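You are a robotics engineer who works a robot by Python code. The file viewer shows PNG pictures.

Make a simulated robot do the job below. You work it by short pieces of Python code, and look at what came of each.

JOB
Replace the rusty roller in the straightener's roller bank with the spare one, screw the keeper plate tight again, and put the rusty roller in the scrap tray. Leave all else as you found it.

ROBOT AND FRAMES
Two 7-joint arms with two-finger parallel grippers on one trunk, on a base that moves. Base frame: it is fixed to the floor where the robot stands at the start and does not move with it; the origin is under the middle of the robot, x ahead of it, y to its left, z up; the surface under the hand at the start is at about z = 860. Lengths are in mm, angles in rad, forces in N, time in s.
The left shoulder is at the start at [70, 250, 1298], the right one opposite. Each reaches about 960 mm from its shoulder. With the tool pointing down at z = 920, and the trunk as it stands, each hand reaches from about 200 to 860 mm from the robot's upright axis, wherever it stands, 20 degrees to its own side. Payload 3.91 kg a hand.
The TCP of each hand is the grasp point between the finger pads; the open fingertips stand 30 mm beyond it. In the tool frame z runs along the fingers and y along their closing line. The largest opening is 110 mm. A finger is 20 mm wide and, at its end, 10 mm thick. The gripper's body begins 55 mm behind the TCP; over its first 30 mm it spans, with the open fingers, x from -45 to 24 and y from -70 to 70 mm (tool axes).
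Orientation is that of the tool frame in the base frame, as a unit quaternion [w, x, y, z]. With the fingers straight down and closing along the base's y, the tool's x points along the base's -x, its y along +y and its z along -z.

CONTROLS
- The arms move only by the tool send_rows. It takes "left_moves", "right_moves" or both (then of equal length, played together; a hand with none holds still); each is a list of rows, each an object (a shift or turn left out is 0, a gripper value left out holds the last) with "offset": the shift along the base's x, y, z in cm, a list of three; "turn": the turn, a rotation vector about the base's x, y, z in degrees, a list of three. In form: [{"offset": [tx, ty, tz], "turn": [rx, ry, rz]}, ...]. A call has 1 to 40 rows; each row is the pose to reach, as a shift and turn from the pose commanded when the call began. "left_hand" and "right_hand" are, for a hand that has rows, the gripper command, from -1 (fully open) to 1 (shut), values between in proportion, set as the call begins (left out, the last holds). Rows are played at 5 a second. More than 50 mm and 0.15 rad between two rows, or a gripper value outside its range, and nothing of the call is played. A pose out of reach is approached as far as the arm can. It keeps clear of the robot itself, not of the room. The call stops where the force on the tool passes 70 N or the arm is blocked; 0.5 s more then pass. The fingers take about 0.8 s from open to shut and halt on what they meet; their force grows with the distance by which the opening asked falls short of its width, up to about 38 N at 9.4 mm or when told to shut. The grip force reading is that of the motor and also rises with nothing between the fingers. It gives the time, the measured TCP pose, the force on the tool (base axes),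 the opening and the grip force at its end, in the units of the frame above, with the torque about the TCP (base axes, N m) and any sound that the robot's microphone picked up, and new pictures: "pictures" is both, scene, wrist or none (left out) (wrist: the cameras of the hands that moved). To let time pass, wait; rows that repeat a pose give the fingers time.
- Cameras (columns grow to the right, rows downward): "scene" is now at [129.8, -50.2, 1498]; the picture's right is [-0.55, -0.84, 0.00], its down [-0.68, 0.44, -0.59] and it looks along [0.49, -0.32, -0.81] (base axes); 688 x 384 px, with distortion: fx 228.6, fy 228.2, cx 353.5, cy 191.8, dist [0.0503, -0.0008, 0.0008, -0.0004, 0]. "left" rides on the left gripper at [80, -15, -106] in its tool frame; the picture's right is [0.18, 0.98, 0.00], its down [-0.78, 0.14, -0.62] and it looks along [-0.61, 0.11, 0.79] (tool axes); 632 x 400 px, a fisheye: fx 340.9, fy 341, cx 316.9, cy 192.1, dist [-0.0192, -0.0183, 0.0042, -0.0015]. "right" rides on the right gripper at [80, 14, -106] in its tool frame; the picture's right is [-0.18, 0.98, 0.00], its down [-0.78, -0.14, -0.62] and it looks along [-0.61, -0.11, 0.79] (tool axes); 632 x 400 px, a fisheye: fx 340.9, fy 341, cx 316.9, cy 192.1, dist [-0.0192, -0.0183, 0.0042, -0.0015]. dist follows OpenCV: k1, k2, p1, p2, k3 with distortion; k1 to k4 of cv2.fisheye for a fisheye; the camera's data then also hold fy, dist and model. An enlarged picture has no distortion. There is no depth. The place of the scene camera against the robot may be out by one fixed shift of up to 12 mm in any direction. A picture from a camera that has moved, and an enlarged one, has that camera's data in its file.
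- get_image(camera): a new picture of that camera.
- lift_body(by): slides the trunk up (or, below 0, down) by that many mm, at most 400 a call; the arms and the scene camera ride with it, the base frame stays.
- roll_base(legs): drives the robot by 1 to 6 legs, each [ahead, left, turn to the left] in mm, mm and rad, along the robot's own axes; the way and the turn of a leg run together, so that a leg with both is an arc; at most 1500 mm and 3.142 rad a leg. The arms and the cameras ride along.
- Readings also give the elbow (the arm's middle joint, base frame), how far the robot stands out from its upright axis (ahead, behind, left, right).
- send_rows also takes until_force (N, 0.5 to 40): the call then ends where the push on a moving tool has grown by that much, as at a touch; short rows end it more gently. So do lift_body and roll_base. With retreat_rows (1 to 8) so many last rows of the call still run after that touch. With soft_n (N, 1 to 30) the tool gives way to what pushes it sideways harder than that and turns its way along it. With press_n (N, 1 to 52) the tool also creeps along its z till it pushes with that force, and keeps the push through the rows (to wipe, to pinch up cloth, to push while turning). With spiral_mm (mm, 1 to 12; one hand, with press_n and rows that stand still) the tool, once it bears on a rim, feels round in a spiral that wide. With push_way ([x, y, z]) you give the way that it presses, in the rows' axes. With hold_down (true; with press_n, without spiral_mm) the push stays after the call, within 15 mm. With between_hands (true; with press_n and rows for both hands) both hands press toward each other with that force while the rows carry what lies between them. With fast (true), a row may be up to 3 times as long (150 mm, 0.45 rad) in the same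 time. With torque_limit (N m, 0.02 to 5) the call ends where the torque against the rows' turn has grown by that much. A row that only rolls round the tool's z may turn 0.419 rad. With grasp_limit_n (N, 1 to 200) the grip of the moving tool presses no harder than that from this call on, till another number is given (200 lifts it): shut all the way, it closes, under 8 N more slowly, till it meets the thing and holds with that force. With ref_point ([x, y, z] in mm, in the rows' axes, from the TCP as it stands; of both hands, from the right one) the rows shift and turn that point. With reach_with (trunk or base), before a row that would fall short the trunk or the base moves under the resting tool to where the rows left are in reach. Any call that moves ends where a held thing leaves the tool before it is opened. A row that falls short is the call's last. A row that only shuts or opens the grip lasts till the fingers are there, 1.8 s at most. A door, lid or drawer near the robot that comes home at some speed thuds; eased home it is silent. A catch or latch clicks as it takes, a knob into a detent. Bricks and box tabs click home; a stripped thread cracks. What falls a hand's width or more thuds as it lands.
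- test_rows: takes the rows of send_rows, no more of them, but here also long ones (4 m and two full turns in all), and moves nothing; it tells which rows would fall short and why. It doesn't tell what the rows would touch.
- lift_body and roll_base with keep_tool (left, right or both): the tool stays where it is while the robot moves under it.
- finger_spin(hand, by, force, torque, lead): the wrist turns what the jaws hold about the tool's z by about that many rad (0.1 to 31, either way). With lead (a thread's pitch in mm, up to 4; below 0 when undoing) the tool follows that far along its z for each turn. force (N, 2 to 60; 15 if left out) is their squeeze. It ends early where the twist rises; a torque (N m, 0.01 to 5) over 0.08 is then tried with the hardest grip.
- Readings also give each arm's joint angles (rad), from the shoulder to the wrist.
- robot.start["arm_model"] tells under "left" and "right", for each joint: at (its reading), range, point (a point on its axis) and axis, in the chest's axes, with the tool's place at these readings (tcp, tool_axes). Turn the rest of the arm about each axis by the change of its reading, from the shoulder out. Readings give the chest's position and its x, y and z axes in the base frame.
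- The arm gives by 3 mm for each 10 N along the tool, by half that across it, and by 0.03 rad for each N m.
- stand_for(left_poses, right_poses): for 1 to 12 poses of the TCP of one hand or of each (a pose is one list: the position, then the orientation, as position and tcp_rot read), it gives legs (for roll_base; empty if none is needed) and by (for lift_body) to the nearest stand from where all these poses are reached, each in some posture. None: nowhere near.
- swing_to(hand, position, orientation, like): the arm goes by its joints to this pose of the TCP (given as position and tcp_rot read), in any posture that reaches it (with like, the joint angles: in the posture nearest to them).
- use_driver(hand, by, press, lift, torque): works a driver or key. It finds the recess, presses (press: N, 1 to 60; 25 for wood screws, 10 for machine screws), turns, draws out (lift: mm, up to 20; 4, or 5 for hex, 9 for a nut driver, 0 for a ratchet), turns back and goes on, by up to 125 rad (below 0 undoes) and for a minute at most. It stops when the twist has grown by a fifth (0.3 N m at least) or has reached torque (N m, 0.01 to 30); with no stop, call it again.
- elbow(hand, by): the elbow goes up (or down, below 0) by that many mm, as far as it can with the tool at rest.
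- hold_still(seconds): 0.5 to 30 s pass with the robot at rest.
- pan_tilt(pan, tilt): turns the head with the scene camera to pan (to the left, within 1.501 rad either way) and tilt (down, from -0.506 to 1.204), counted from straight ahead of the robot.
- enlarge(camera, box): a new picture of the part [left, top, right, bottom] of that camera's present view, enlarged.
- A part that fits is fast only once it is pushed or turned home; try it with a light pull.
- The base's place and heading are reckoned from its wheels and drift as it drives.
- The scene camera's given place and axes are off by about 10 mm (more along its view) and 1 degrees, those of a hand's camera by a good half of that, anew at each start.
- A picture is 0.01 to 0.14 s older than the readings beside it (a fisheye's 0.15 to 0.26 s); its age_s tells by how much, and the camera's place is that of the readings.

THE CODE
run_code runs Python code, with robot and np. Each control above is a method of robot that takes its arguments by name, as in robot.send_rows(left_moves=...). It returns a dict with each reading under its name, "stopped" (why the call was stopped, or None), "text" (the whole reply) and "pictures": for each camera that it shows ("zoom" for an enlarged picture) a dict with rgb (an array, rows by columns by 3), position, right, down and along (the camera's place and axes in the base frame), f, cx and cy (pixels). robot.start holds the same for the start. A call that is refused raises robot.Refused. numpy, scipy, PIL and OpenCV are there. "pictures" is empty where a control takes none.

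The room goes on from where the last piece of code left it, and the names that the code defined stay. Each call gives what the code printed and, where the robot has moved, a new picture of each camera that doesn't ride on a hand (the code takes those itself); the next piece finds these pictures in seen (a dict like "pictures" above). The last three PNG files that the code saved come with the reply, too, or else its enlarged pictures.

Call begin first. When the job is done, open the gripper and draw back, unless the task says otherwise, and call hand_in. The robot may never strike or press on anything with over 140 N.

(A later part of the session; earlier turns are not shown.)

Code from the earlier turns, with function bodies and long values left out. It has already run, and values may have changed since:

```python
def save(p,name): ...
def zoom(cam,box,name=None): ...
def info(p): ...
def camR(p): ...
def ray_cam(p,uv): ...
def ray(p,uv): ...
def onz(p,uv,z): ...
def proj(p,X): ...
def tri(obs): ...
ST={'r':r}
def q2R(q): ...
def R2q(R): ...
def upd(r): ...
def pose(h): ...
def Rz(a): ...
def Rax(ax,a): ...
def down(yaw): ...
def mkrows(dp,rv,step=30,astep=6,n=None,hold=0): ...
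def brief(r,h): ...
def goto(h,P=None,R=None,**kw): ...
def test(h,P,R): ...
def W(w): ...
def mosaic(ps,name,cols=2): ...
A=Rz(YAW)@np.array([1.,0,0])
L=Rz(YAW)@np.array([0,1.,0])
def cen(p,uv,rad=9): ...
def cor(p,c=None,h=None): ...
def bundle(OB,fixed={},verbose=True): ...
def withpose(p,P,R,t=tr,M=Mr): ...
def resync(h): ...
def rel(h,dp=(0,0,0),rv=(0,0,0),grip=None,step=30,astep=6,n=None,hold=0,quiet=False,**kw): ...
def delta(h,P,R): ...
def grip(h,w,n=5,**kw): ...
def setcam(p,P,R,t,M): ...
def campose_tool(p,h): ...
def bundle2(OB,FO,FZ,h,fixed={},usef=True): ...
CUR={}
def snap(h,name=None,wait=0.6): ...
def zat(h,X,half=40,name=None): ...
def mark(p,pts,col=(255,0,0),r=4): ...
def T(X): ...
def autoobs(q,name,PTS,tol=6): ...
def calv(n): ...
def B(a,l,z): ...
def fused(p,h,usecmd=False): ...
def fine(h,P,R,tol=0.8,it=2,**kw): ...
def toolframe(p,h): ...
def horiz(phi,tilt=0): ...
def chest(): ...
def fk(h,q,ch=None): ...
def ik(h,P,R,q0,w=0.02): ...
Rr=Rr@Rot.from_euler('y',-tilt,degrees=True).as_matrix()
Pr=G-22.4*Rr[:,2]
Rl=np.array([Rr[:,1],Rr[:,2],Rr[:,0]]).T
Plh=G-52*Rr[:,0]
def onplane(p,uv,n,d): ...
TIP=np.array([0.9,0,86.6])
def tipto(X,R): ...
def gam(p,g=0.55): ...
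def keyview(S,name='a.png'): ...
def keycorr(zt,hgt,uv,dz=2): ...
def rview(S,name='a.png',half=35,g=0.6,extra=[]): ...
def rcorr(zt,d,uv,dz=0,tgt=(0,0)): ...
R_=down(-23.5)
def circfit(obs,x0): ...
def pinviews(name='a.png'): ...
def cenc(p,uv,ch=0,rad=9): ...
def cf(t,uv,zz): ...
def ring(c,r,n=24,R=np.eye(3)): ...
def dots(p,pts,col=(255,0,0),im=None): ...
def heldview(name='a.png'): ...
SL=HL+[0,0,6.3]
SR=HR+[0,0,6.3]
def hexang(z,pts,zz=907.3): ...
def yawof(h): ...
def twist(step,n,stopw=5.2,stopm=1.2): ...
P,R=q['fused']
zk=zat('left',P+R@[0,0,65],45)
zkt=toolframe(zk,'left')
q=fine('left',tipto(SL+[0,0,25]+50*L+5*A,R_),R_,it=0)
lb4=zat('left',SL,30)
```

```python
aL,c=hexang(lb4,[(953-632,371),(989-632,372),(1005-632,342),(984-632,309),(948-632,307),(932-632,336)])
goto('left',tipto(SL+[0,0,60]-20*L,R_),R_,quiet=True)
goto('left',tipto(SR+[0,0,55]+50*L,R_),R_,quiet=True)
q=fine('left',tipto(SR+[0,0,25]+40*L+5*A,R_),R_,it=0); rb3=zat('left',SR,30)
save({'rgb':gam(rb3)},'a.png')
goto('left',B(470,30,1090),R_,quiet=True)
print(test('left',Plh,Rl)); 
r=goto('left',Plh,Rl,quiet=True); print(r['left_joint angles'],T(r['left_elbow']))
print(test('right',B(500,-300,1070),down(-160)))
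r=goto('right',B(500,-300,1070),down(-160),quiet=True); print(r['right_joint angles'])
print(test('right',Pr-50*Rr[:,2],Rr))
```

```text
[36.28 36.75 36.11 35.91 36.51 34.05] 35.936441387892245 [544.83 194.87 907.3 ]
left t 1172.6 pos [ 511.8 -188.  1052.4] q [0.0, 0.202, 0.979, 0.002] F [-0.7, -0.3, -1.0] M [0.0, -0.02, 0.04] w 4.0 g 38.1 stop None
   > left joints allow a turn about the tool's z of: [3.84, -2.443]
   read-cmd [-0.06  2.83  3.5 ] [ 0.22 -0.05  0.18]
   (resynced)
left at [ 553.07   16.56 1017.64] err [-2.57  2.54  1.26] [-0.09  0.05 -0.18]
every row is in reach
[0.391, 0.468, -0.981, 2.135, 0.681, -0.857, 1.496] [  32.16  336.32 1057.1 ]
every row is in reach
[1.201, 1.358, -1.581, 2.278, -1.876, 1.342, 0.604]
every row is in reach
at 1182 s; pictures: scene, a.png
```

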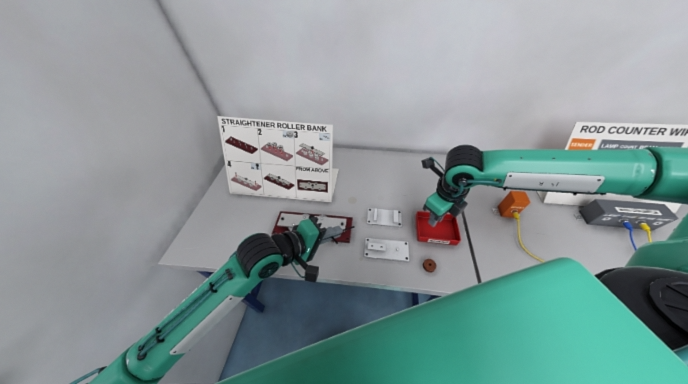

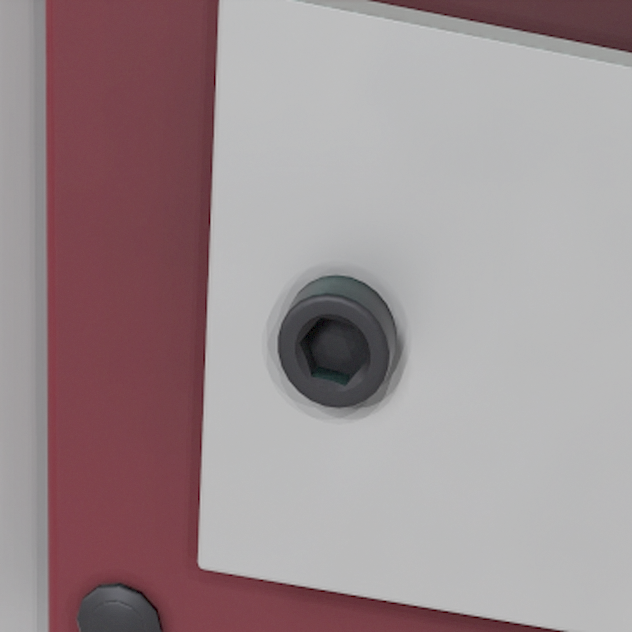

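```python
aR,c=hexang(rb3,[(311,376),(347,385),(371,360),(359,324),(321,315),(298,341)])
r=goto('right',Pr-70*Rr[:,2]+40*Rr[:,0],Rr,grip=W(30),step=20,quiet=True); print(r['right_joint angles'])
qL=snap('left'); PL,RL=qL['fused']
# right TCP so that the key lies at z=22.4 and its tip at x=+30
Rr2=np.array([RL[:,2],RL[:,0],RL[:,1]]).T
Pr2=PL+RL@TIP-Rr2@np.array([31,0,22.4])
q=fine('right',Pr2-25*Rr2[:,2],Rr2,it=1,step=12)
zr=zat('right',PL+RL@[0,0,62],85); zrt=toolframe(zr,'right')
z=zat('left',PL+RL@[0,0,60],70); zt=toolframe(z,'left')
mosaic([mark(zrt,[[31,0,47.4],[0,0,47.4],[-25,0,47.4]]),mark(zt,[TIP])],'a.png')
```

```text
[23.69 25.05 25.41 23.32 26.28 25.91] 24.942929720289893 [545.45 -20.89 907.3 ]
[1.215, 0.988, -1.466, 2.0, -1.389, 1.171, 2.129]
right at [ 467.96  -67.56 1077.33] err [-1.07 -0.54 -0.2 ] [-0.09 -0.04  0.14]
at 1190 s; pictures: scene, a.png
```

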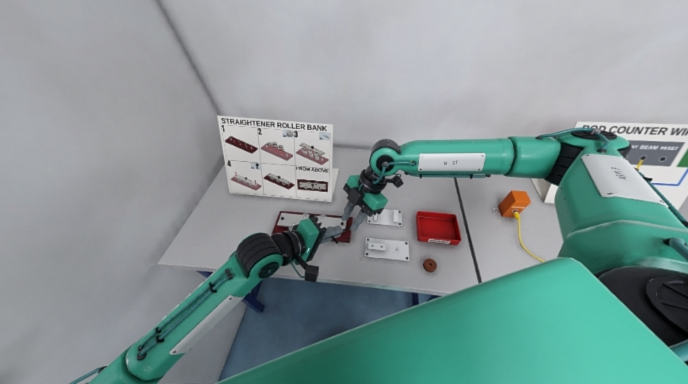

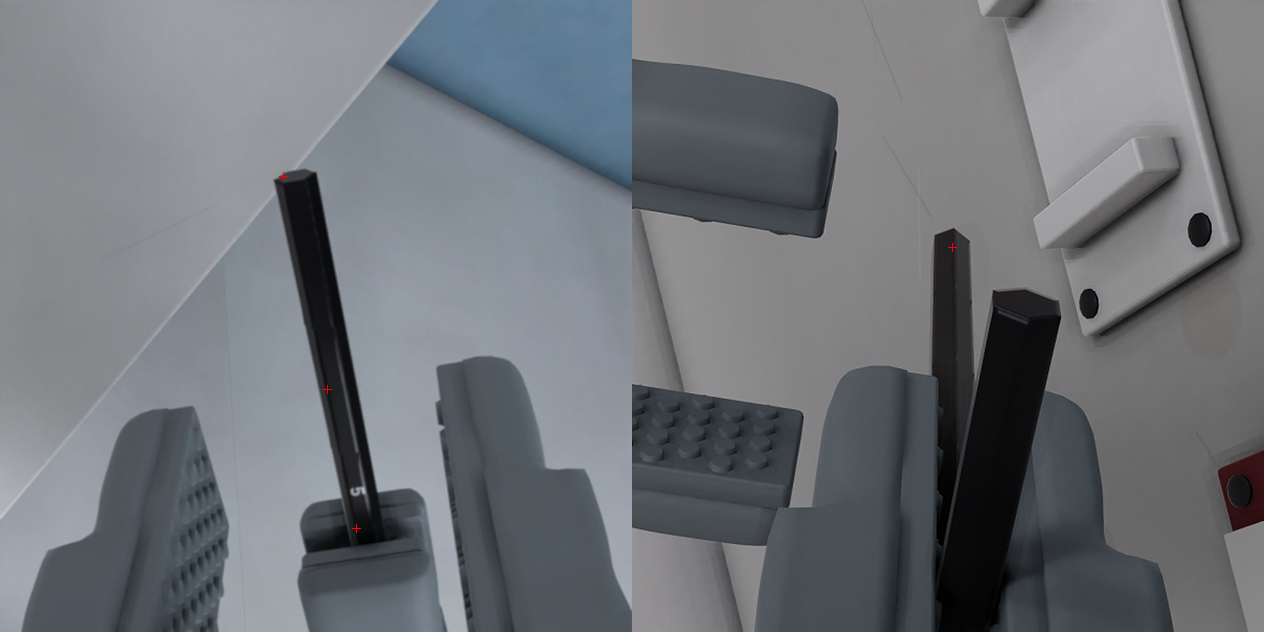

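```python
print(onplane(zrt,[(296,177),(364,528)],[0,0,1],47.4))
PR,RR=CUR['right']['fused']
r=rel('right',RR@np.array([0,1.2,25]),n=8,until_force=4)
qR=snap('right'); PR,RR=qR['fused']
zr=zat('right',PR+RR@[5,0,22],100); zrt=toolframe(zr,'right')
qL=snap('left'); z=zat('left',PL+RL@[0,0,60],70); zt=toolframe(z,'left')
mosaic([mark(zrt,[[31,0,22.4],[0,0,22.4],[-25,0,22.4]]),mark(zt,[TIP])],'a.png')
```

```text
[[ 30.54   1.55  47.4 ]
 [-25.32   1.32  47.4 ]]
right t 1191.6 pos [ 394.9 -236.7 1055.3] q [-0.151, 0.791, -0.554, -0.212] F [0.8, 0.0, -0.5] M [-0.04, -0.04, -0.02] w 30.4 g 0.0 stop None
   > right joints allow a turn about the tool's z of: [0.698, -5.236]
   read-cmd [-2.02  0.44 -0.4 ] [0.04 0.1  0.02]
at 1193 s; pictures: scene, a.png
```

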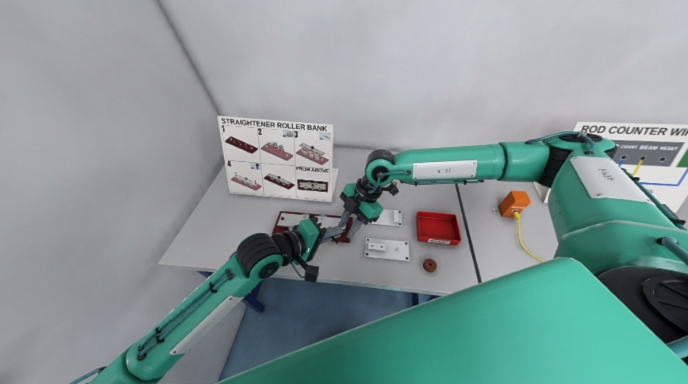

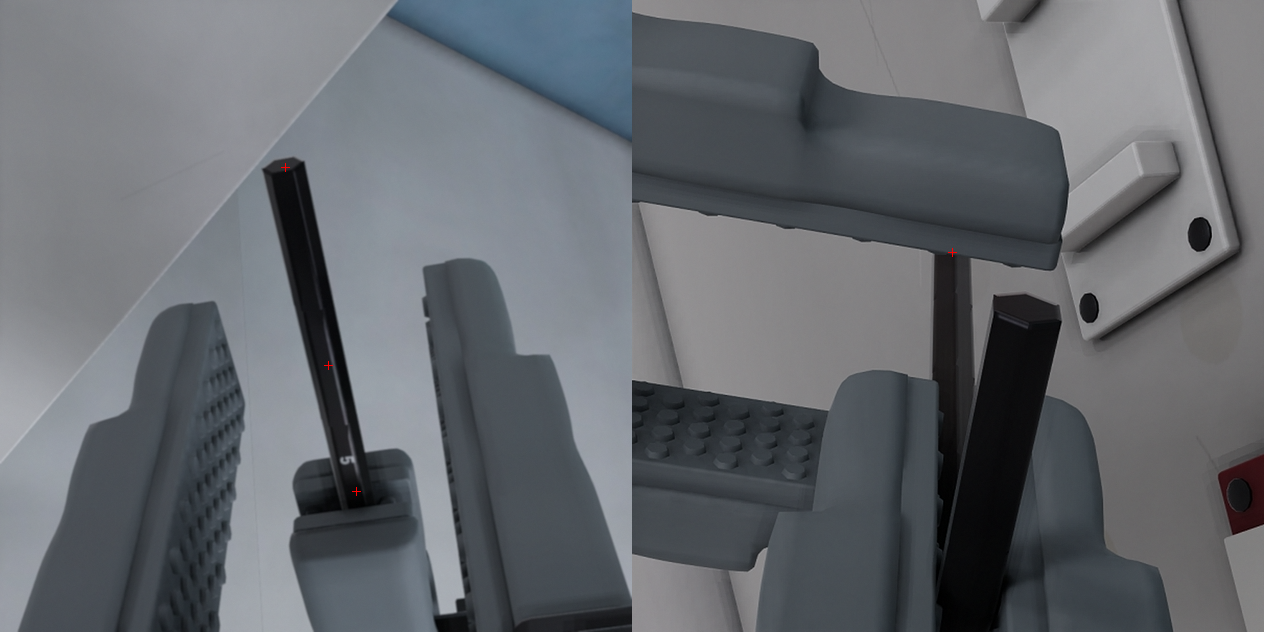

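```python
r=grip('right',0,n=7,grasp_limit_n=20); print(r['left_ft_force'])
if r['right_grasp_force']>12 and r['right_gripper_width']>3:
    r=grip('left',24,n=5,quiet=True); print(r['right_gripper_width'])
    r=rel('left',RL@np.array([7,0,0]),n=5,hold=2,quiet=True)
qL=snap('left'); PL,RL=qL['fused']
z=zat('left',PL+RL@[10,0,15],90); zt=toolframe(z,'left')
mosaic([mark(zt,[[-6,0,-4.5],[27,0,-4.5],[-6,0,30]])],'a.png',cols=1)
```

```text
right t 1195.6 pos [ 395.8 -238.1 1054.7] q [-0.153, 0.791, -0.554, -0.211] F [1.5, 0.8, -0.6] M [-0.03, -0.03, -0.04] w 4.9 g 19.9 stop None
   > right joints allow a turn about the tool's z of: [0.698, -5.236]
   read-cmd [-1.12 -0.96 -1.  ] [ 0.16 -0.12 -0.05]
[-1.8, -0.3, 1.1]
4.9
at 1200 s; pictures: scene, a.png
```

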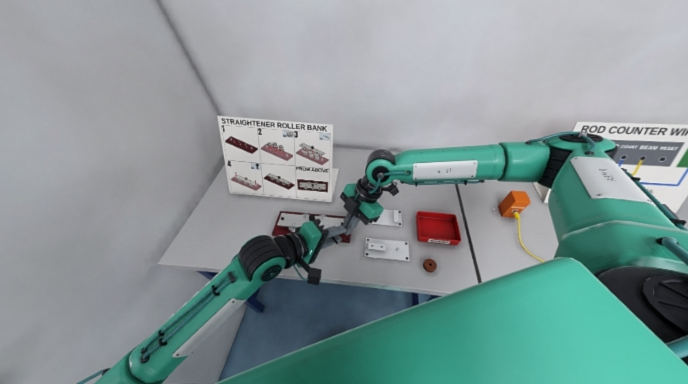

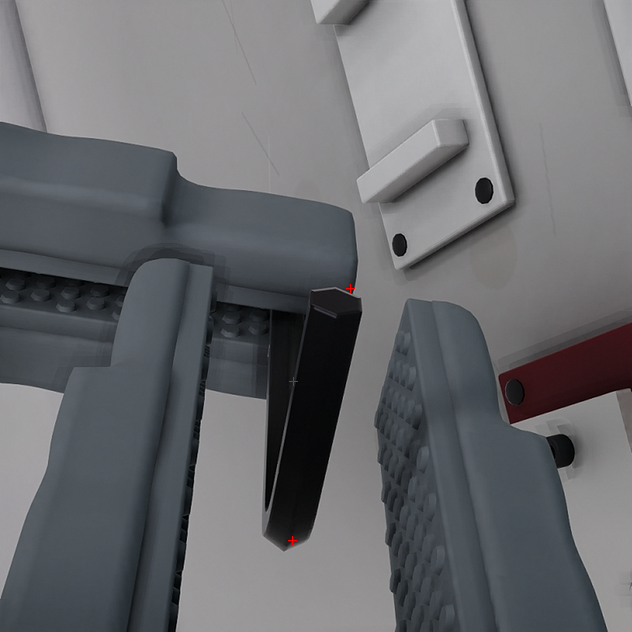

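```python
print(onplane(zt,[(336,300)],[0,0,1],-4.5))
r=rel('left',RL@np.array([-0.5,-0.7,0]),n=2,hold=2,quiet=True)
r=grip('left',0,n=7,grasp_limit_n=200); print(r['right_ft_force'])
if r['left_grasp_force']>30 and r['left_gripper_width']>3:
    r=grip('right',36,n=5,quiet=True)
    r=rel('right',-35*RR[:,2],step=10,quiet=True)
qL=snap('left'); PL,RL=qL['fused']; qR=snap('right'); PR,RR=qR['fused']
z=zat('left',PL+RL@[-6,0,65],45); zt=toolframe(z,'left')
zr=zat('right',PL+RL@[-4,0,60],70)
mosaic([mark({**zt,'rgb':gam(z,.8)},[[-6,0,86.6],[27,0,-4.5]]),mark(zr,PL+np.array([[-6,0,86.6],[-6,0,30]])@RL.T)],'a.png')
```

```text
[25.48 -1.06 -4.5 ]
left t 1202.6 pos [ 369.8 -186.5 1063.5] q [0.09, -0.147, 0.853, -0.493] F [-0.8, 0.2, 0.3] M [0.0, -0.01, -0.06] w 4.5 g 37.8 stop None
   > left joints allow a turn about the tool's z of: [6.283, -2.094]
   read-cmd [-1.55 -0.97 -3.07] [ 0.04 -0.51 -0.16]
[0.8, -0.3, 0.5]
at 1207 s; pictures: scene, a.png
```

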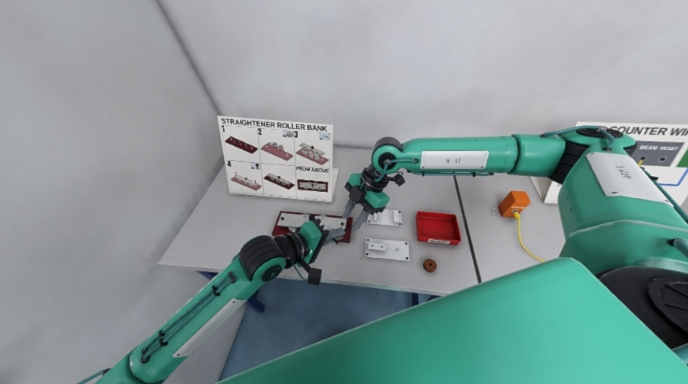

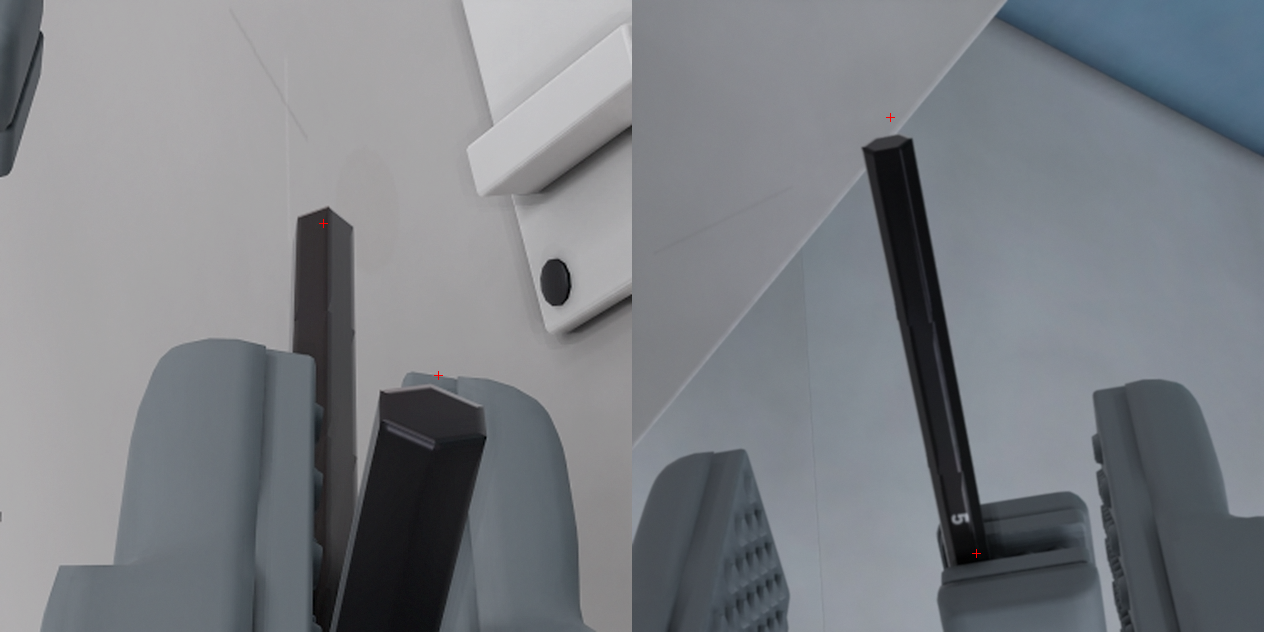

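```python
for zz in (84,85,86,87):
    c=onplane(zt,[(328,207),(297,218),(353,227)],[0,0,1],zz); print(zz,c[0]-[2.89,0,0],(c[1]+c[2])/2-[1.44,0,0])
zrl=dict(zr); zrl['position']=(zr['position']-PL)@RL
for k in('right','down','along'): zrl[k]=np.array(zr[k])@RL
print('right cam, on y=0:',onplane(zrl,[(888-632,143),(971-632,563)],[0,1,0],0))
print('finger tip edge',onplane(zrl,[(944-632,584),(1090-632,562)],[0,1,0],-7))
for zz in(-4.5,-5.5,-6.5): print('short end',onplane(zt,[(432,413)],[0,0,1],zz))
```

```text
84 [-6.24 -0.   84.  ] [-6.24 -0.01 84.  ]
85 [-6.67  0.07 85.  ] [-6.67  0.06 85.  ]
86 [-7.09  0.15 86.  ] [-7.1   0.14 86.  ]
87 [-7.52  0.22 87.  ] [-7.54  0.21 87.  ]
right cam, on y=0: [[-6.73  0.   84.01]
 [-6.85  0.   28.58]]
finger tip edge [[-10.19  -7.    30.66]
 [  8.73  -7.    30.64]]
short end [24.94  0.13 -4.5 ]
short end [25.46 -0.01 -5.5 ]
short end [25.98 -0.16 -6.5 ]
at 1207 s; pictures: none, as the robot has not moved
```

```python
TIP=np.array([-6.15,0,83.8])
r=rel('right',-40*RR[:,2]+60*RR[:,0],quiet=True)
r=goto('right',B(500,-300,1060),down(-150),quiet=True)
r=goto('right',B(500,-330,1060),down(-60),quiet=True); print(r['right_joint angles'],r['right_elbow'])
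RK=down(-23.5+aR)
print(test('left',tipto(SR+[0,0,70],RK),RK))
r=goto('left',tipto(SR+[0,0,70],RK),RK,quiet=True); print(r['left_joint angles'],r['left_elbow'])
q=fine('left',tipto(SR+[0,0,20],RK),RK,it=0,step=15)
q=fine('left',tipto(SR+[0,0,6],RK),RK,it=1,step=5)
zt,hgt=keyview(SR)
```

```text
[1.194, 1.433, -1.623, 2.272, -1.89, 1.285, -1.21] [85.5, -765.5, 1359.3]
every row is in reach
[1.026, 0.0, -1.246, 1.449, 0.972, -1.778, 1.316] [363.2, 112.9, 1186.3]
left at [ 537.92  -23.88 1009.23] err [1.11 0.39 1.87] [0.37 0.2  0.15]
left at [540.01 -23.06 997.52] err [-0.98 -0.43 -0.42] [-0.05 -0.41  0.16]
height 6.380767515324578
at 1224 s; pictures: scene, a.png
```

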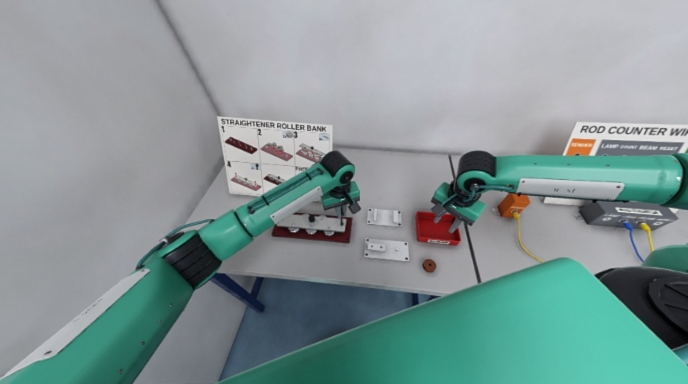

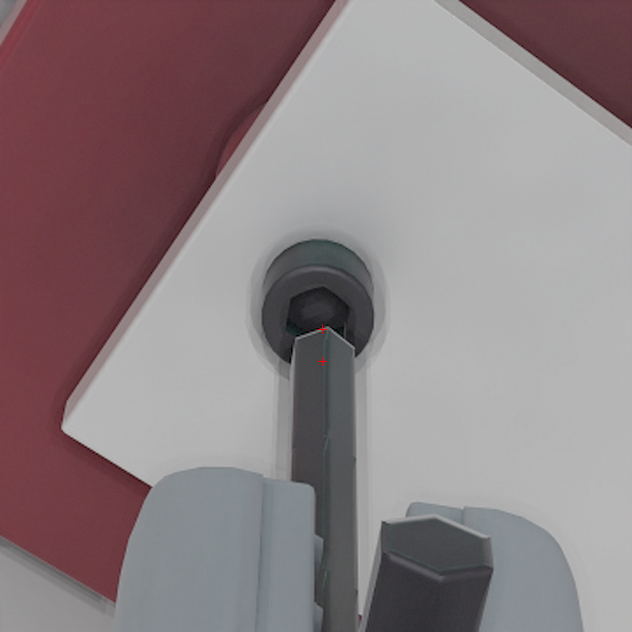

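```python
keycorr(zt,hgt,(319,318),dz=4)
q=snap('left'); zt,hgt=keyview(SR)
```

```text
corr [ 0.95 -0.46  4.  ]
height 1.4731106165846768
at 1225 s; pictures: scene, a.png
```

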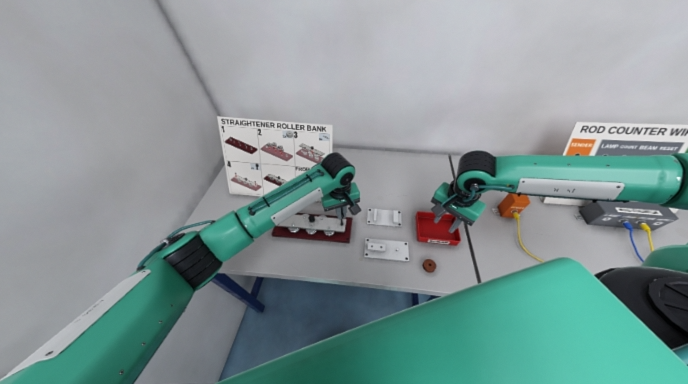

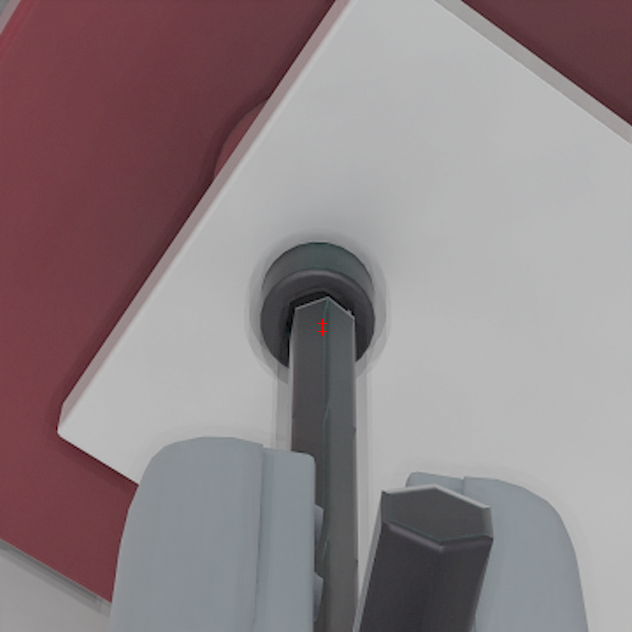

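```python
keycorr(zt,hgt,(318,322),dz=0)
r=rel('left',(0,0,-9),n=18,until_force=4)
q=snap('left'); print(T(q['fused'][0]+q['fused'][1]@TIP),ST['r']['left_mean force'],ST['r']['left_moment']); zt,hgt=keyview(SR)
```

```text
corr [ 0.07 -0.38  0.  ]
left t 1228.5 pos [ 485.5 -237.7  990.2] q [-0.005, -0.011, 1.0, 0.001] F [0.0, 1.0, 0.5] M [0.04, 0.03, 0.0] w 4.5 g 38.1 stop stopped in row 8 (left hand): the force on the tool changed by as much as was asked; the commanded pose now lies on the row's line, as far along as the tool got
   > left joints allow a turn about the tool's z of: [4.363, -2.094]
   > stopped in row 8 (left hand): the force on the tool changed by as much as was asked; the commanded pose now lies on the row's line, as far along as the tool got
   read-cmd [ 0.51 -0.37  5.67] [ 0.06  0.16 -0.02]
   (resynced)
[545.16 -21.75 906.33] [0.19, 0.48, 0.3] [0.07, 0.02, -0.02]
height -0.9679533013395485
at 1229 s; pictures: scene, a.png
```

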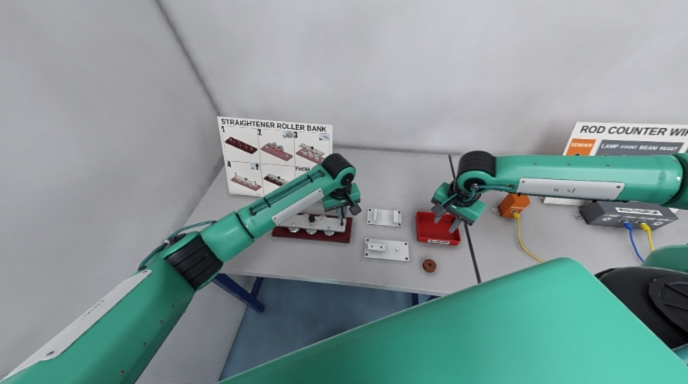

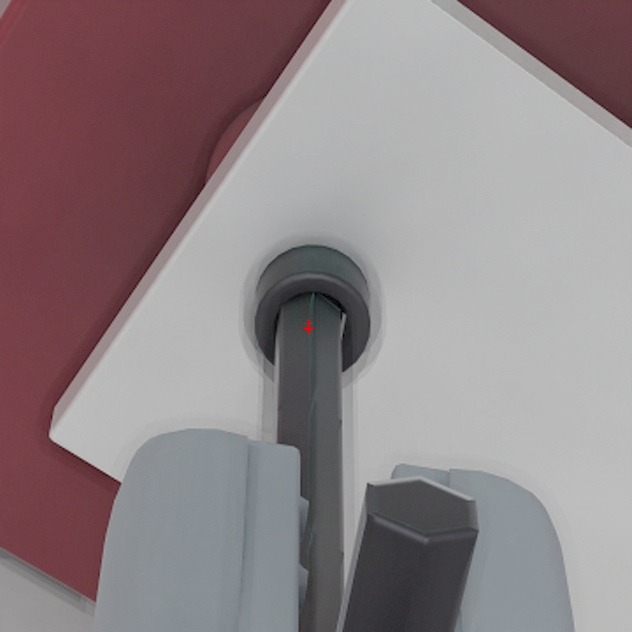

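```python
r=rel('left',(0,0,0),n=10,press_n=7,spiral_mm=1.5)
q=snap('left'); print(T(q['fused'][0]+q['fused'][1]@TIP),ST['r']['left_mean force'],ST['r']['left_moment']); zt,hgt=keyview(SR)
```

```text
left t 1246.2 pos [ 485.8 -237.4  986.6] q [-0.001, -0.015, 1.0, 0.002] F [2.4, 2.4, 4.9] M [0.2, -0.15, 0.01] w 4.5 g 37.7 stop None
   > left joints allow a turn about the tool's z of: [4.363, -2.094]
   > the left tool went since the first touch: [-0.2, -0.2, -0.1]
   read-cmd [ 0.3  0.3 -3.6] [ 0.12 -0.46  0.46]
   (resynced)
[545.57 -21.06 903.17] [1.08, 2.2, 4.54] [0.19, -0.18, 0.01]
height -4.127534971230489
at 1247 s; pictures: scene, a.png
```

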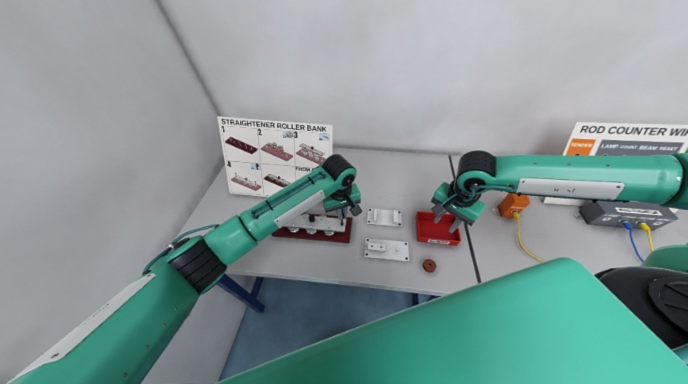

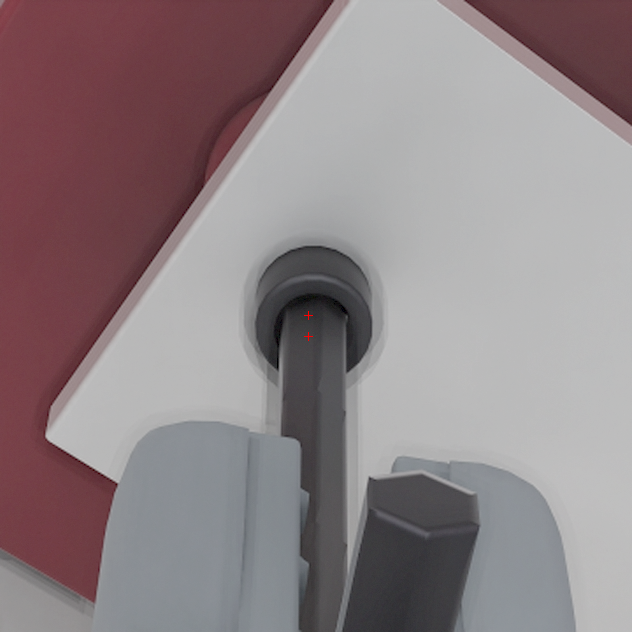

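```python
def tq(r):
    P,R=pose('left'); F=np.array(r.get('left_mean force',r['left_ft_force'])); M=np.array(r['left_moment'])
    return (M-np.cross(R@TIP/1000,F))[2],F
def tighten(step,n,stopm,stopw=6.0,fz=5):
    F=np.array(ST['r'].get('left_mean force',ST['r']['left_ft_force'])); log=[]; prev=0
    for i in range(n):
        ref=(pose('left')[1]@TIP).tolist()
        dp=np.r_[np.clip(0.12*F[:2],-0.6,0.6),np.clip(0.12*(F[2]-fz),-0.5,0.5)]
        r=rel('left',dp,(0,0,step),n=2,hold=3,quiet=True,ref_point=ref)
        m,F=tq(r); log.append((yawof('left'),m))
        print('yaw %.1f'%yawof('left'),'T %.2f'%m,'F',F,'w',r['left_gripper_width'],'z',r['left_position'][2], [l for l in r['text'].split('\n') if 'sound' in l or 'heard' in l])
        if r['stopped'] or r['left_gripper_width']>stopw or (m+prev)/2>stopm or m>stopm+0.06: break
        prev=m
    return log
logR=tighten(-6,30,0.45)
```

```text
yaw -4.2 T 0.02 F [1.59 2.13 6.68] w 4.5 z 987.0 []
yaw -10.1 T 0.02 F [2.53 1.49 4.54] w 4.5 z 986.8 []
yaw -16.4 T 0.06 F [ 0.61 -0.4   6.32] w 4.5 z 988.4 []
yaw -22.4 T 0.13 F [0.78 0.38 6.79] w 4.5 z 988.4 []
yaw -28.2 T 0.12 F [-0.8   0.97  6.67] w 4.5 z 987.4 []
yaw -34.2 T 0.09 F [-1.04  1.39  4.8 ] w 4.5 z 987.4 []
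yaw -40.3 T 0.16 F [ 0.88 -0.08  2.22] w 4.5 z 987.9 []
yaw -46.2 T 0.19 F [0.12 1.19 3.17] w 4.5 z 987.9 []
yaw -52.4 T 0.19 F [-0.36  0.75  5.59] w 4.6 z 987.1 []
yaw -58.3 T 0.11 F [0.67 0.05 3.58] w 4.5 z 987.1 []
yaw -64.3 T 0.14 F [0.61 0.06 5.43] w 4.5 z 986.9 []
yaw -70.0 T 0.17 F [-0.62 -0.7   7.58] w 4.5 z 987.8 []
yaw -76.4 T 0.22 F [0.64 0.15 7.25] w 4.6 z 987.8 []
yaw -82.0 T 0.22 F [ 1.28 -0.32  7.42] w 4.6 z 987.3 []
yaw -88.1 T 0.21 F [-0.75 -0.15  2.84] w 4.6 z 988.3 []
yaw -93.9 T 0.28 F [ 0.57 -1.13  5.53] w 4.6 z 988.3 []
yaw -100.0 T 0.26 F [ 0.75 -0.71  4.7 ] w 4.6 z 987.2 []
yaw -105.9 T 0.25 F [ 0.36 -0.73  3.8 ] w 4.6 z 987.4 []
yaw -111.8 T 0.34 F [ 0.56 -0.12  3.39] w 4.5 z 987.4 []
yaw -117.8 T 0.39 F [-0.61 -1.91  5.56] w 4.5 z 986.8 []
yaw -123.5 T 0.40 F [ 0.01 -2.13  5.07] w 4.5 z 986.8 []
yaw -129.8 T 0.38 F [-0.29 -1.39  3.62] w 4.5 z 987.1 []
yaw -135.8 T 0.38 F [2.   0.9  5.96] w 4.5 z 986.9 []
yaw -141.7 T 0.56 F [0.12 2.09 6.11] w 4.6 z 986.8 []
at 1273 s; pictures: scene
```

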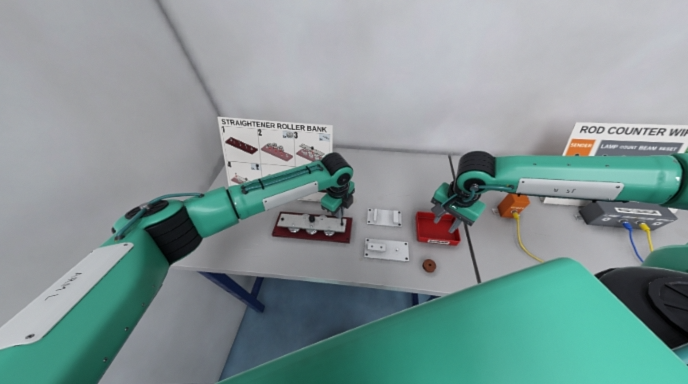

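```python
for i in range(3):
    r=upd(robot.hold_still(seconds=0.6)); print('%.2f'%tq(r)[0],end=' ')
print()
tighten(-2,2,0.68)
for i in range(3):
    r=upd(robot.hold_still(seconds=0.6)); print('%.2f'%tq(r)[0],end=' ')
q=snap('left'); P,R=q['fused']; zk=zat('left',P+R@[-6,0,65],45); zkt=toolframe(zk,'left')
save({'rgb':mark({**zkt,'rgb':gam(zk)},[TIP,[26,-0.1,-6.5]])},'a.png')
```

```text
0.48 0.49 0.35 
yaw -143.7 T 0.36 F [ 0.89 -1.04  3.05] w 4.8 z 986.8 []
yaw -145.6 T 0.53 F [-0.23  1.34  5.81] w 4.8 z 986.8 []
0.36 0.30 0.26
at 1280 s; pictures: scene, a.png
```

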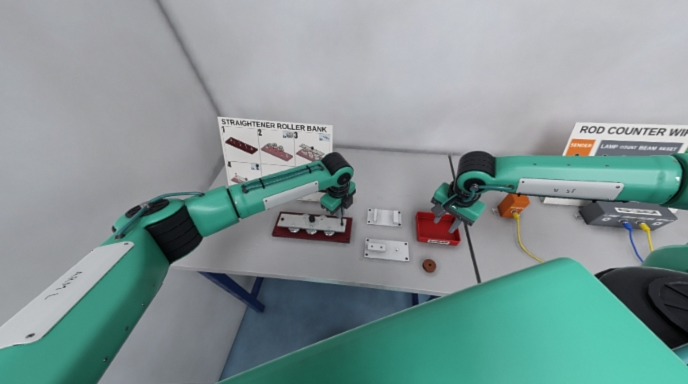

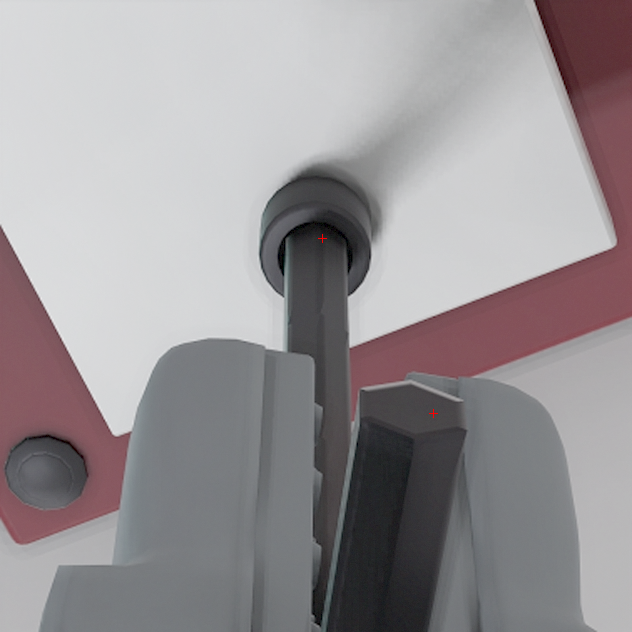

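```python
def untwist():
    for i in range(8):
        ref=(pose('left')[1]@TIP).tolist()
        r=rel('left',(0,0,0),(0,0,2.5),n=2,hold=2,quiet=True,ref_point=ref)
        m,F=tq(r); print('yaw %.1f'%yawof('left'),'T %.2f'%m,F,r['left_gripper_width'])
        if m<0.05: break
    r=rel('left',(0,0,12),n=16,until_force=15)
    r=rel('left',(0,0,15),n=3,quiet=True)
untwist()
q=snap('left'); P,R=q['fused']; zk=zat('left',P+R@[-6,0,65],45); zkt=toolframe(zk,'left')
goto('left',tipto(SR+[0,0,40]+20*L,R_),R_,quiet=True)
q=fine('left',tipto(SR+[0,0,25]+40*L+5*A,R_),R_,it=0); rb4=zat('left',SR,30)
mosaic([mark({**zkt,'rgb':gam(zk)},[TIP,TIP+[2.89,0,0],[26,-0.1,-6.5]]),gam(rb4)],'a.png')
```

```text
yaw -144.1 T 0.01 [0.19 0.48 5.55] 4.4
left t 1284.1 pos [ 495.3 -235.4  997.1] q [0.0, 0.951, 0.308, 0.004] F [0.3, -0.1, 0.3] M [-0.03, 0.0, 0.0] w 4.4 g 37.7 stop None
   > left joints allow a turn about the tool's z of: [1.745, -4.538]
   read-cmd [-2.72 -2.65 -1.77] [ 0.26 -0.21 -0.33]
left at [ 542.84   15.19 1014.31] err [0.61 3.91 1.79] [ 0.21 -0.17  0.13]
at 1291 s; pictures: scene, a.png
```

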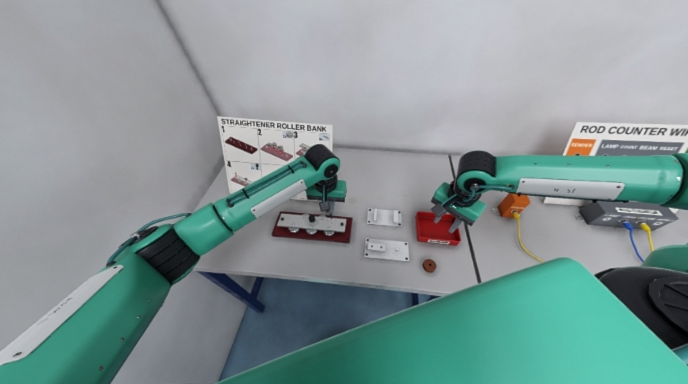

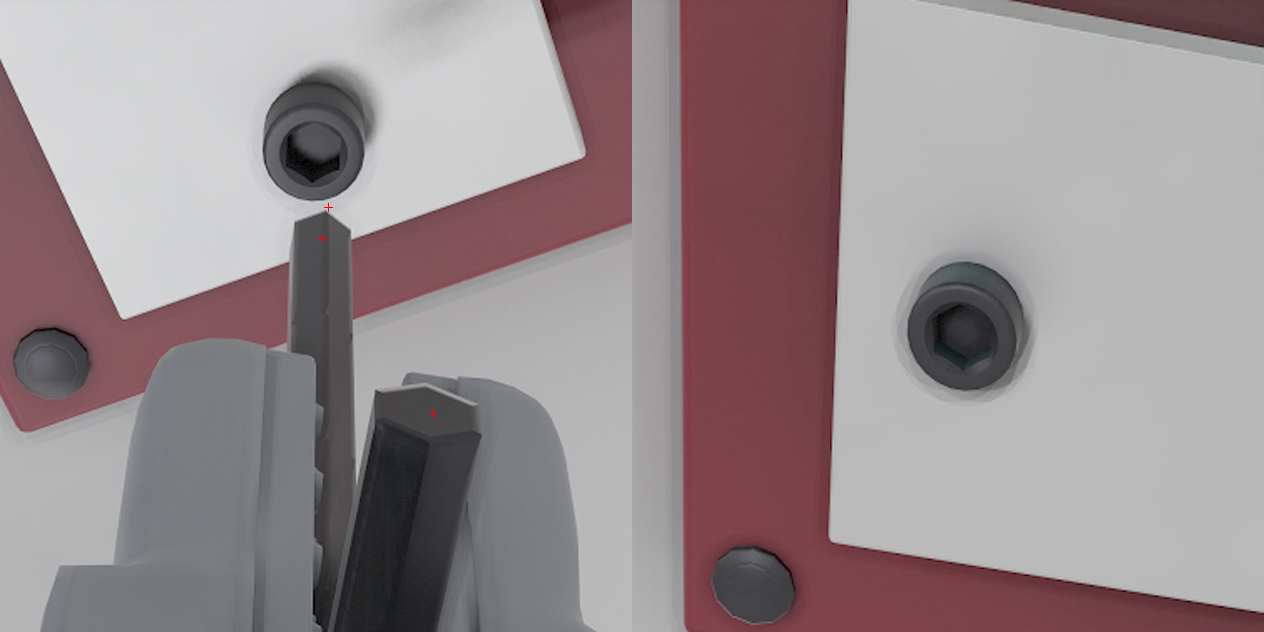

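```python
aR2,c=hexang(rb4,[(963-632,370),(994-632,353),(992-632,318),(958-632,300),(927-632,315),(931-632,350)])
TIP=np.array([-6.4,-0.2,83.6])
RK=down(-23.5+aL)
goto('left',tipto(SR+[0,0,55]+50*L,R_),R_,quiet=True)
goto('left',tipto(SL+[0,0,55],RK),RK,step=20,quiet=True)
q=fine('left',tipto(SL+[0,0,20],RK),RK,it=0,step=15)
q=fine('left',tipto(SL+[0,0,6],RK),RK,it=1,step=5)
zt,hgt=keyview(SL)
```

```text
[7.39 9.35 6.56 8.66 8.52 6.14] 7.772097903894636 [544.41 -21.05 907.3 ]
left at [ 538.23  193.62 1010.06] err [ 1.37 -2.41  0.84] [-0.05 -0.2  -0.09]
left at [539.74 191.37 996.44] err [-0.14 -0.16  0.46] [-0.08  0.19 -0.06]
height 5.55952820397647
at 1298 s; pictures: scene, a.png
```

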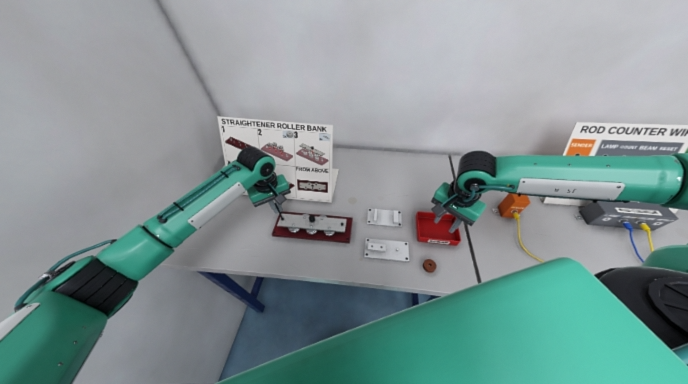

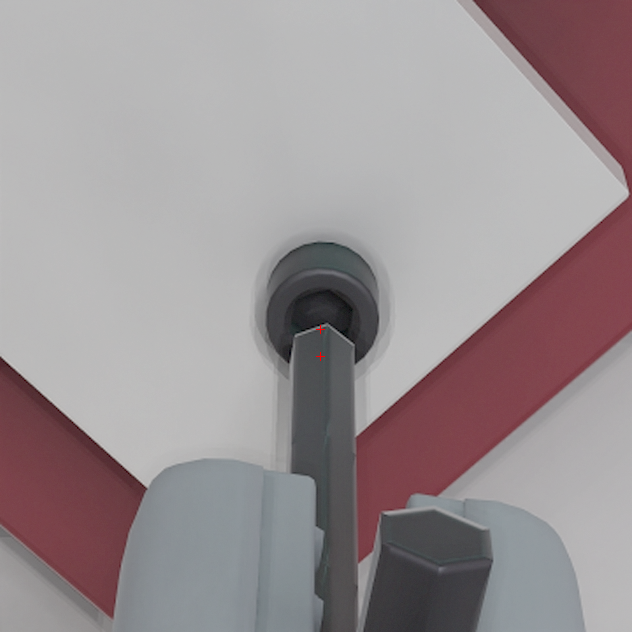

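```python
keycorr(zt,hgt,(323,320),dz=3)
r=rel('left',(0,0,-9),n=18,until_force=4)
q=snap('left'); tipz=(q['fused'][0]+q['fused'][1]@TIP)[2]; print(tipz)
if tipz>904.6:
    r=rel('left',(0,0,0),n=10,press_n=7,spiral_mm=1.5)
q=snap('left'); print(T(q['fused'][0]+q['fused'][1]@TIP),ST['r']['left_mean force'],ST['r']['left_moment']); zt,hgt=keyview(SL)
```

```text
corr [0.82 0.11 3.  ]
left t 1302.4 pos [570.7 -40.  987.4] q [0.003, -0.108, 0.994, -0.001] F [2.2, 0.1, 2.6] M [0.06, -0.18, -0.05] w 4.4 g 38.0 stop None
   > left joints allow a turn about the tool's z of: [4.189, -2.443]
   read-cmd [ 0.23 -0.21  2.97] [-0.15 -0.17 -0.09]
903.259335757075
[545.07 194.54 903.28] [2.3, 0.39, 1.89] [0.04, -0.21, 0.03]
height -4.023300772844777
at 1304 s; pictures: scene, a.png
```

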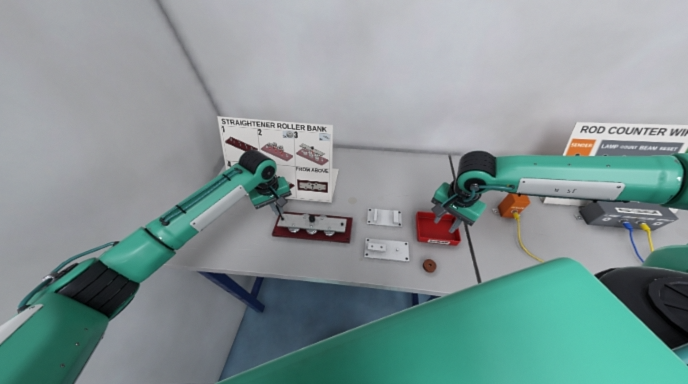

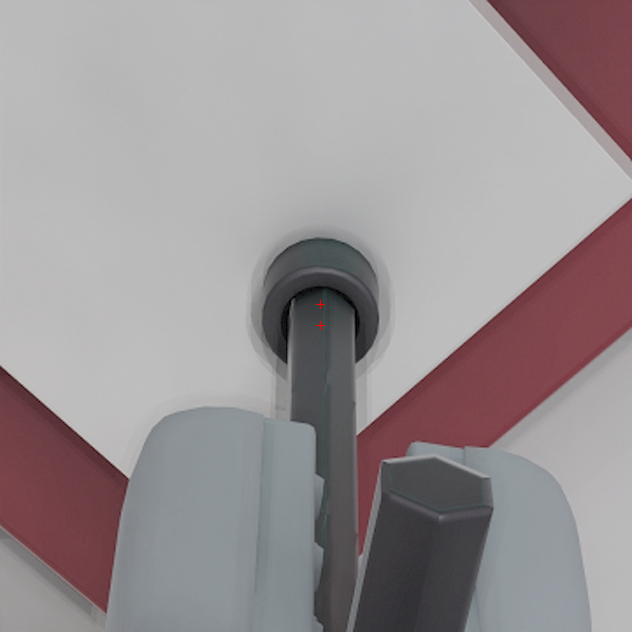

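```python
logL=tighten(-4,11,0.52)
```

```text
yaw 8.3 T 0.04 F [1.12 0.88 3.42] w 4.4 z 987.3 []
yaw 4.4 T 0.10 F [0.82 0.47 4.87] w 4.4 z 987.3 []
yaw 1.1 T 0.34 F [0.71 1.38 5.48] w 4.5 z 986.9 []
yaw -3.1 T 0.34 F [-1.88  2.23  5.54] w 4.8 z 986.9 []
yaw -6.8 T 0.32 F [-0.58  0.38  3.35] w 4.8 z 987.5 []
yaw -11.0 T 0.42 F [-0.26 -0.01  4.71] w 4.8 z 987.5 []
yaw -14.6 T 0.37 F [-0.23  0.64  5.18] w 4.8 z 987.0 []
yaw -19.1 T 0.38 F [0.4  0.35 7.42] w 4.8 z 987.0 []
yaw -22.7 T 0.38 F [0.06 1.12 5.  ] w 4.7 z 987.0 []
yaw -27.2 T 0.37 F [-1.1   0.72  5.25] w 4.7 z 986.5 []
yaw -31.0 T 0.50 F [ 1.54 -0.3   4.77] w 4.7 z 986.5 []
at 1316 s; pictures: scene
```

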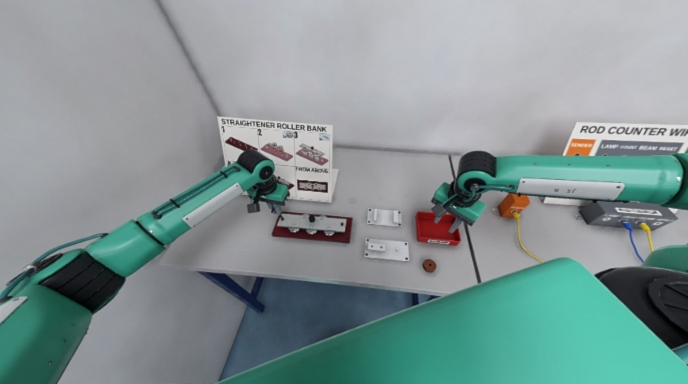

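```python
untwist()
q=fine('left',tipto(SL+[0,0,25]+50*L+5*A,R_),R_,it=0); lb5=zat('left',SL,30)
P,R=q['fused']; zk=zat('left',P+R@[-6,0,65],45); zkt=toolframe(zk,'left')
mosaic([mark({**zkt,'rgb':gam(zk)},[TIP,TIP+[2.89,0,0],[26,-0.1,-6.5]]),gam(lb5)],'a.png')
```

```text
yaw -29.1 T 0.12 [1.86 0.33 2.7 ] 4.7
yaw -26.7 T 0.02 [-0.7  -0.24  4.62] 4.6
left t 1321.3 pos [572.2 -35.5 998.2] q [0.002, 0.231, 0.973, -0.001] F [0.5, 1.0, 0.2] M [0.02, 0.01, -0.04] w 4.6 g 37.7 stop None
   > left joints allow a turn about the tool's z of: [3.491, -3.142]
   read-cmd [ 1.19 -1.02  2.11] [-0.1 -0.  -0.2]
left t 1323.0 pos [ 597.4    9.1 1020.3] q [0.001, 0.204, 0.979, 0.001] F [-0.1, 0.1, 0.3] M [0.0, 0.01, -0.01] w 4.6 g 37.3 stop None
   > left joints allow a turn about the tool's z of: [3.491, -3.316]
   read-cmd [1.28 1.14 4.4 ] [ 0.09 -0.14 -0.04]
   (resynced)
left at [ 544.44  245.64 1020.06] err [-0.94 -0.64 -4.16] [-0.04  0.1   0.05]
at 1324 s; pictures: scene, a.png
```

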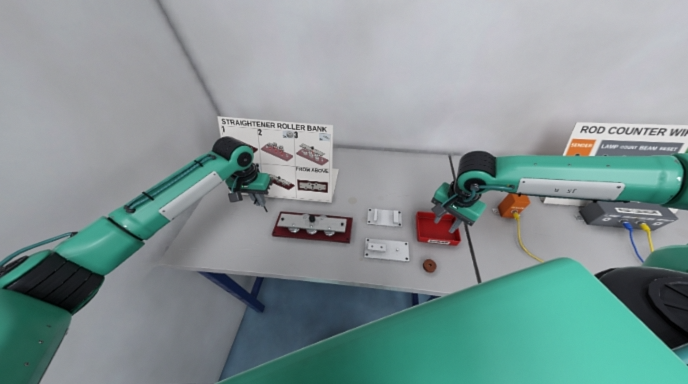

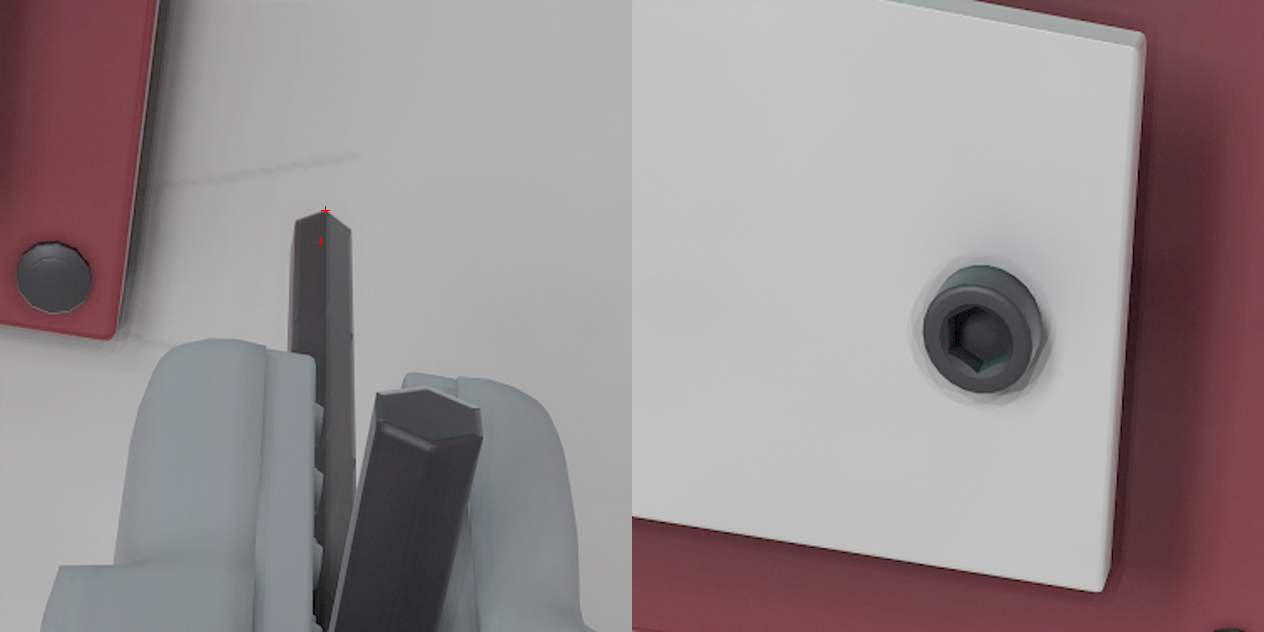

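```python
goto('left',B(500,200,1080),R_,quiet=True)
goto('left',B(470,30,1090),R_,quiet=True)
r=goto('left',Plh,Rl,quiet=True); print(r['left_joint angles'],T(r['left_elbow']))
r=goto('right',B(500,-300,1070),down(-160),quiet=True)
r=goto('right',Pr-70*Rr[:,2]+40*Rr[:,0],Rr,grip=W(30),step=20,quiet=True); print(r['right_joint angles'])
qL=snap('left'); PL,RL=qL['fused']
Rr2=np.array([RL[:,2],RL[:,0],RL[:,1]]).T
Pr2=PL+RL@TIP-Rr2@np.array([32,0,22.4])
q=fine('right',Pr2-25*Rr2[:,2],Rr2,it=1,step=12)
zr=zat('right',PL+RL@[-6,0,60],85); zrt=toolframe(zr,'right')
mosaic([mark(zrt,[[32,0,47.4],[0,0,47.4],[-21,0,47.4]])],'a.png',cols=1)
```

```text
[0.391, 0.463, -0.986, 2.126, 0.682, -0.853, 1.492] [  36.59  335.41 1058.5 ]
[1.166, 0.983, -1.412, 2.004, -1.415, 1.194, 2.136]
right at [ 469.61  -63.33 1079.66] err [ 0.34 -0.27 -1.37] [-0.19  0.   -0.12]
at 1343 s; pictures: scene, a.png
```

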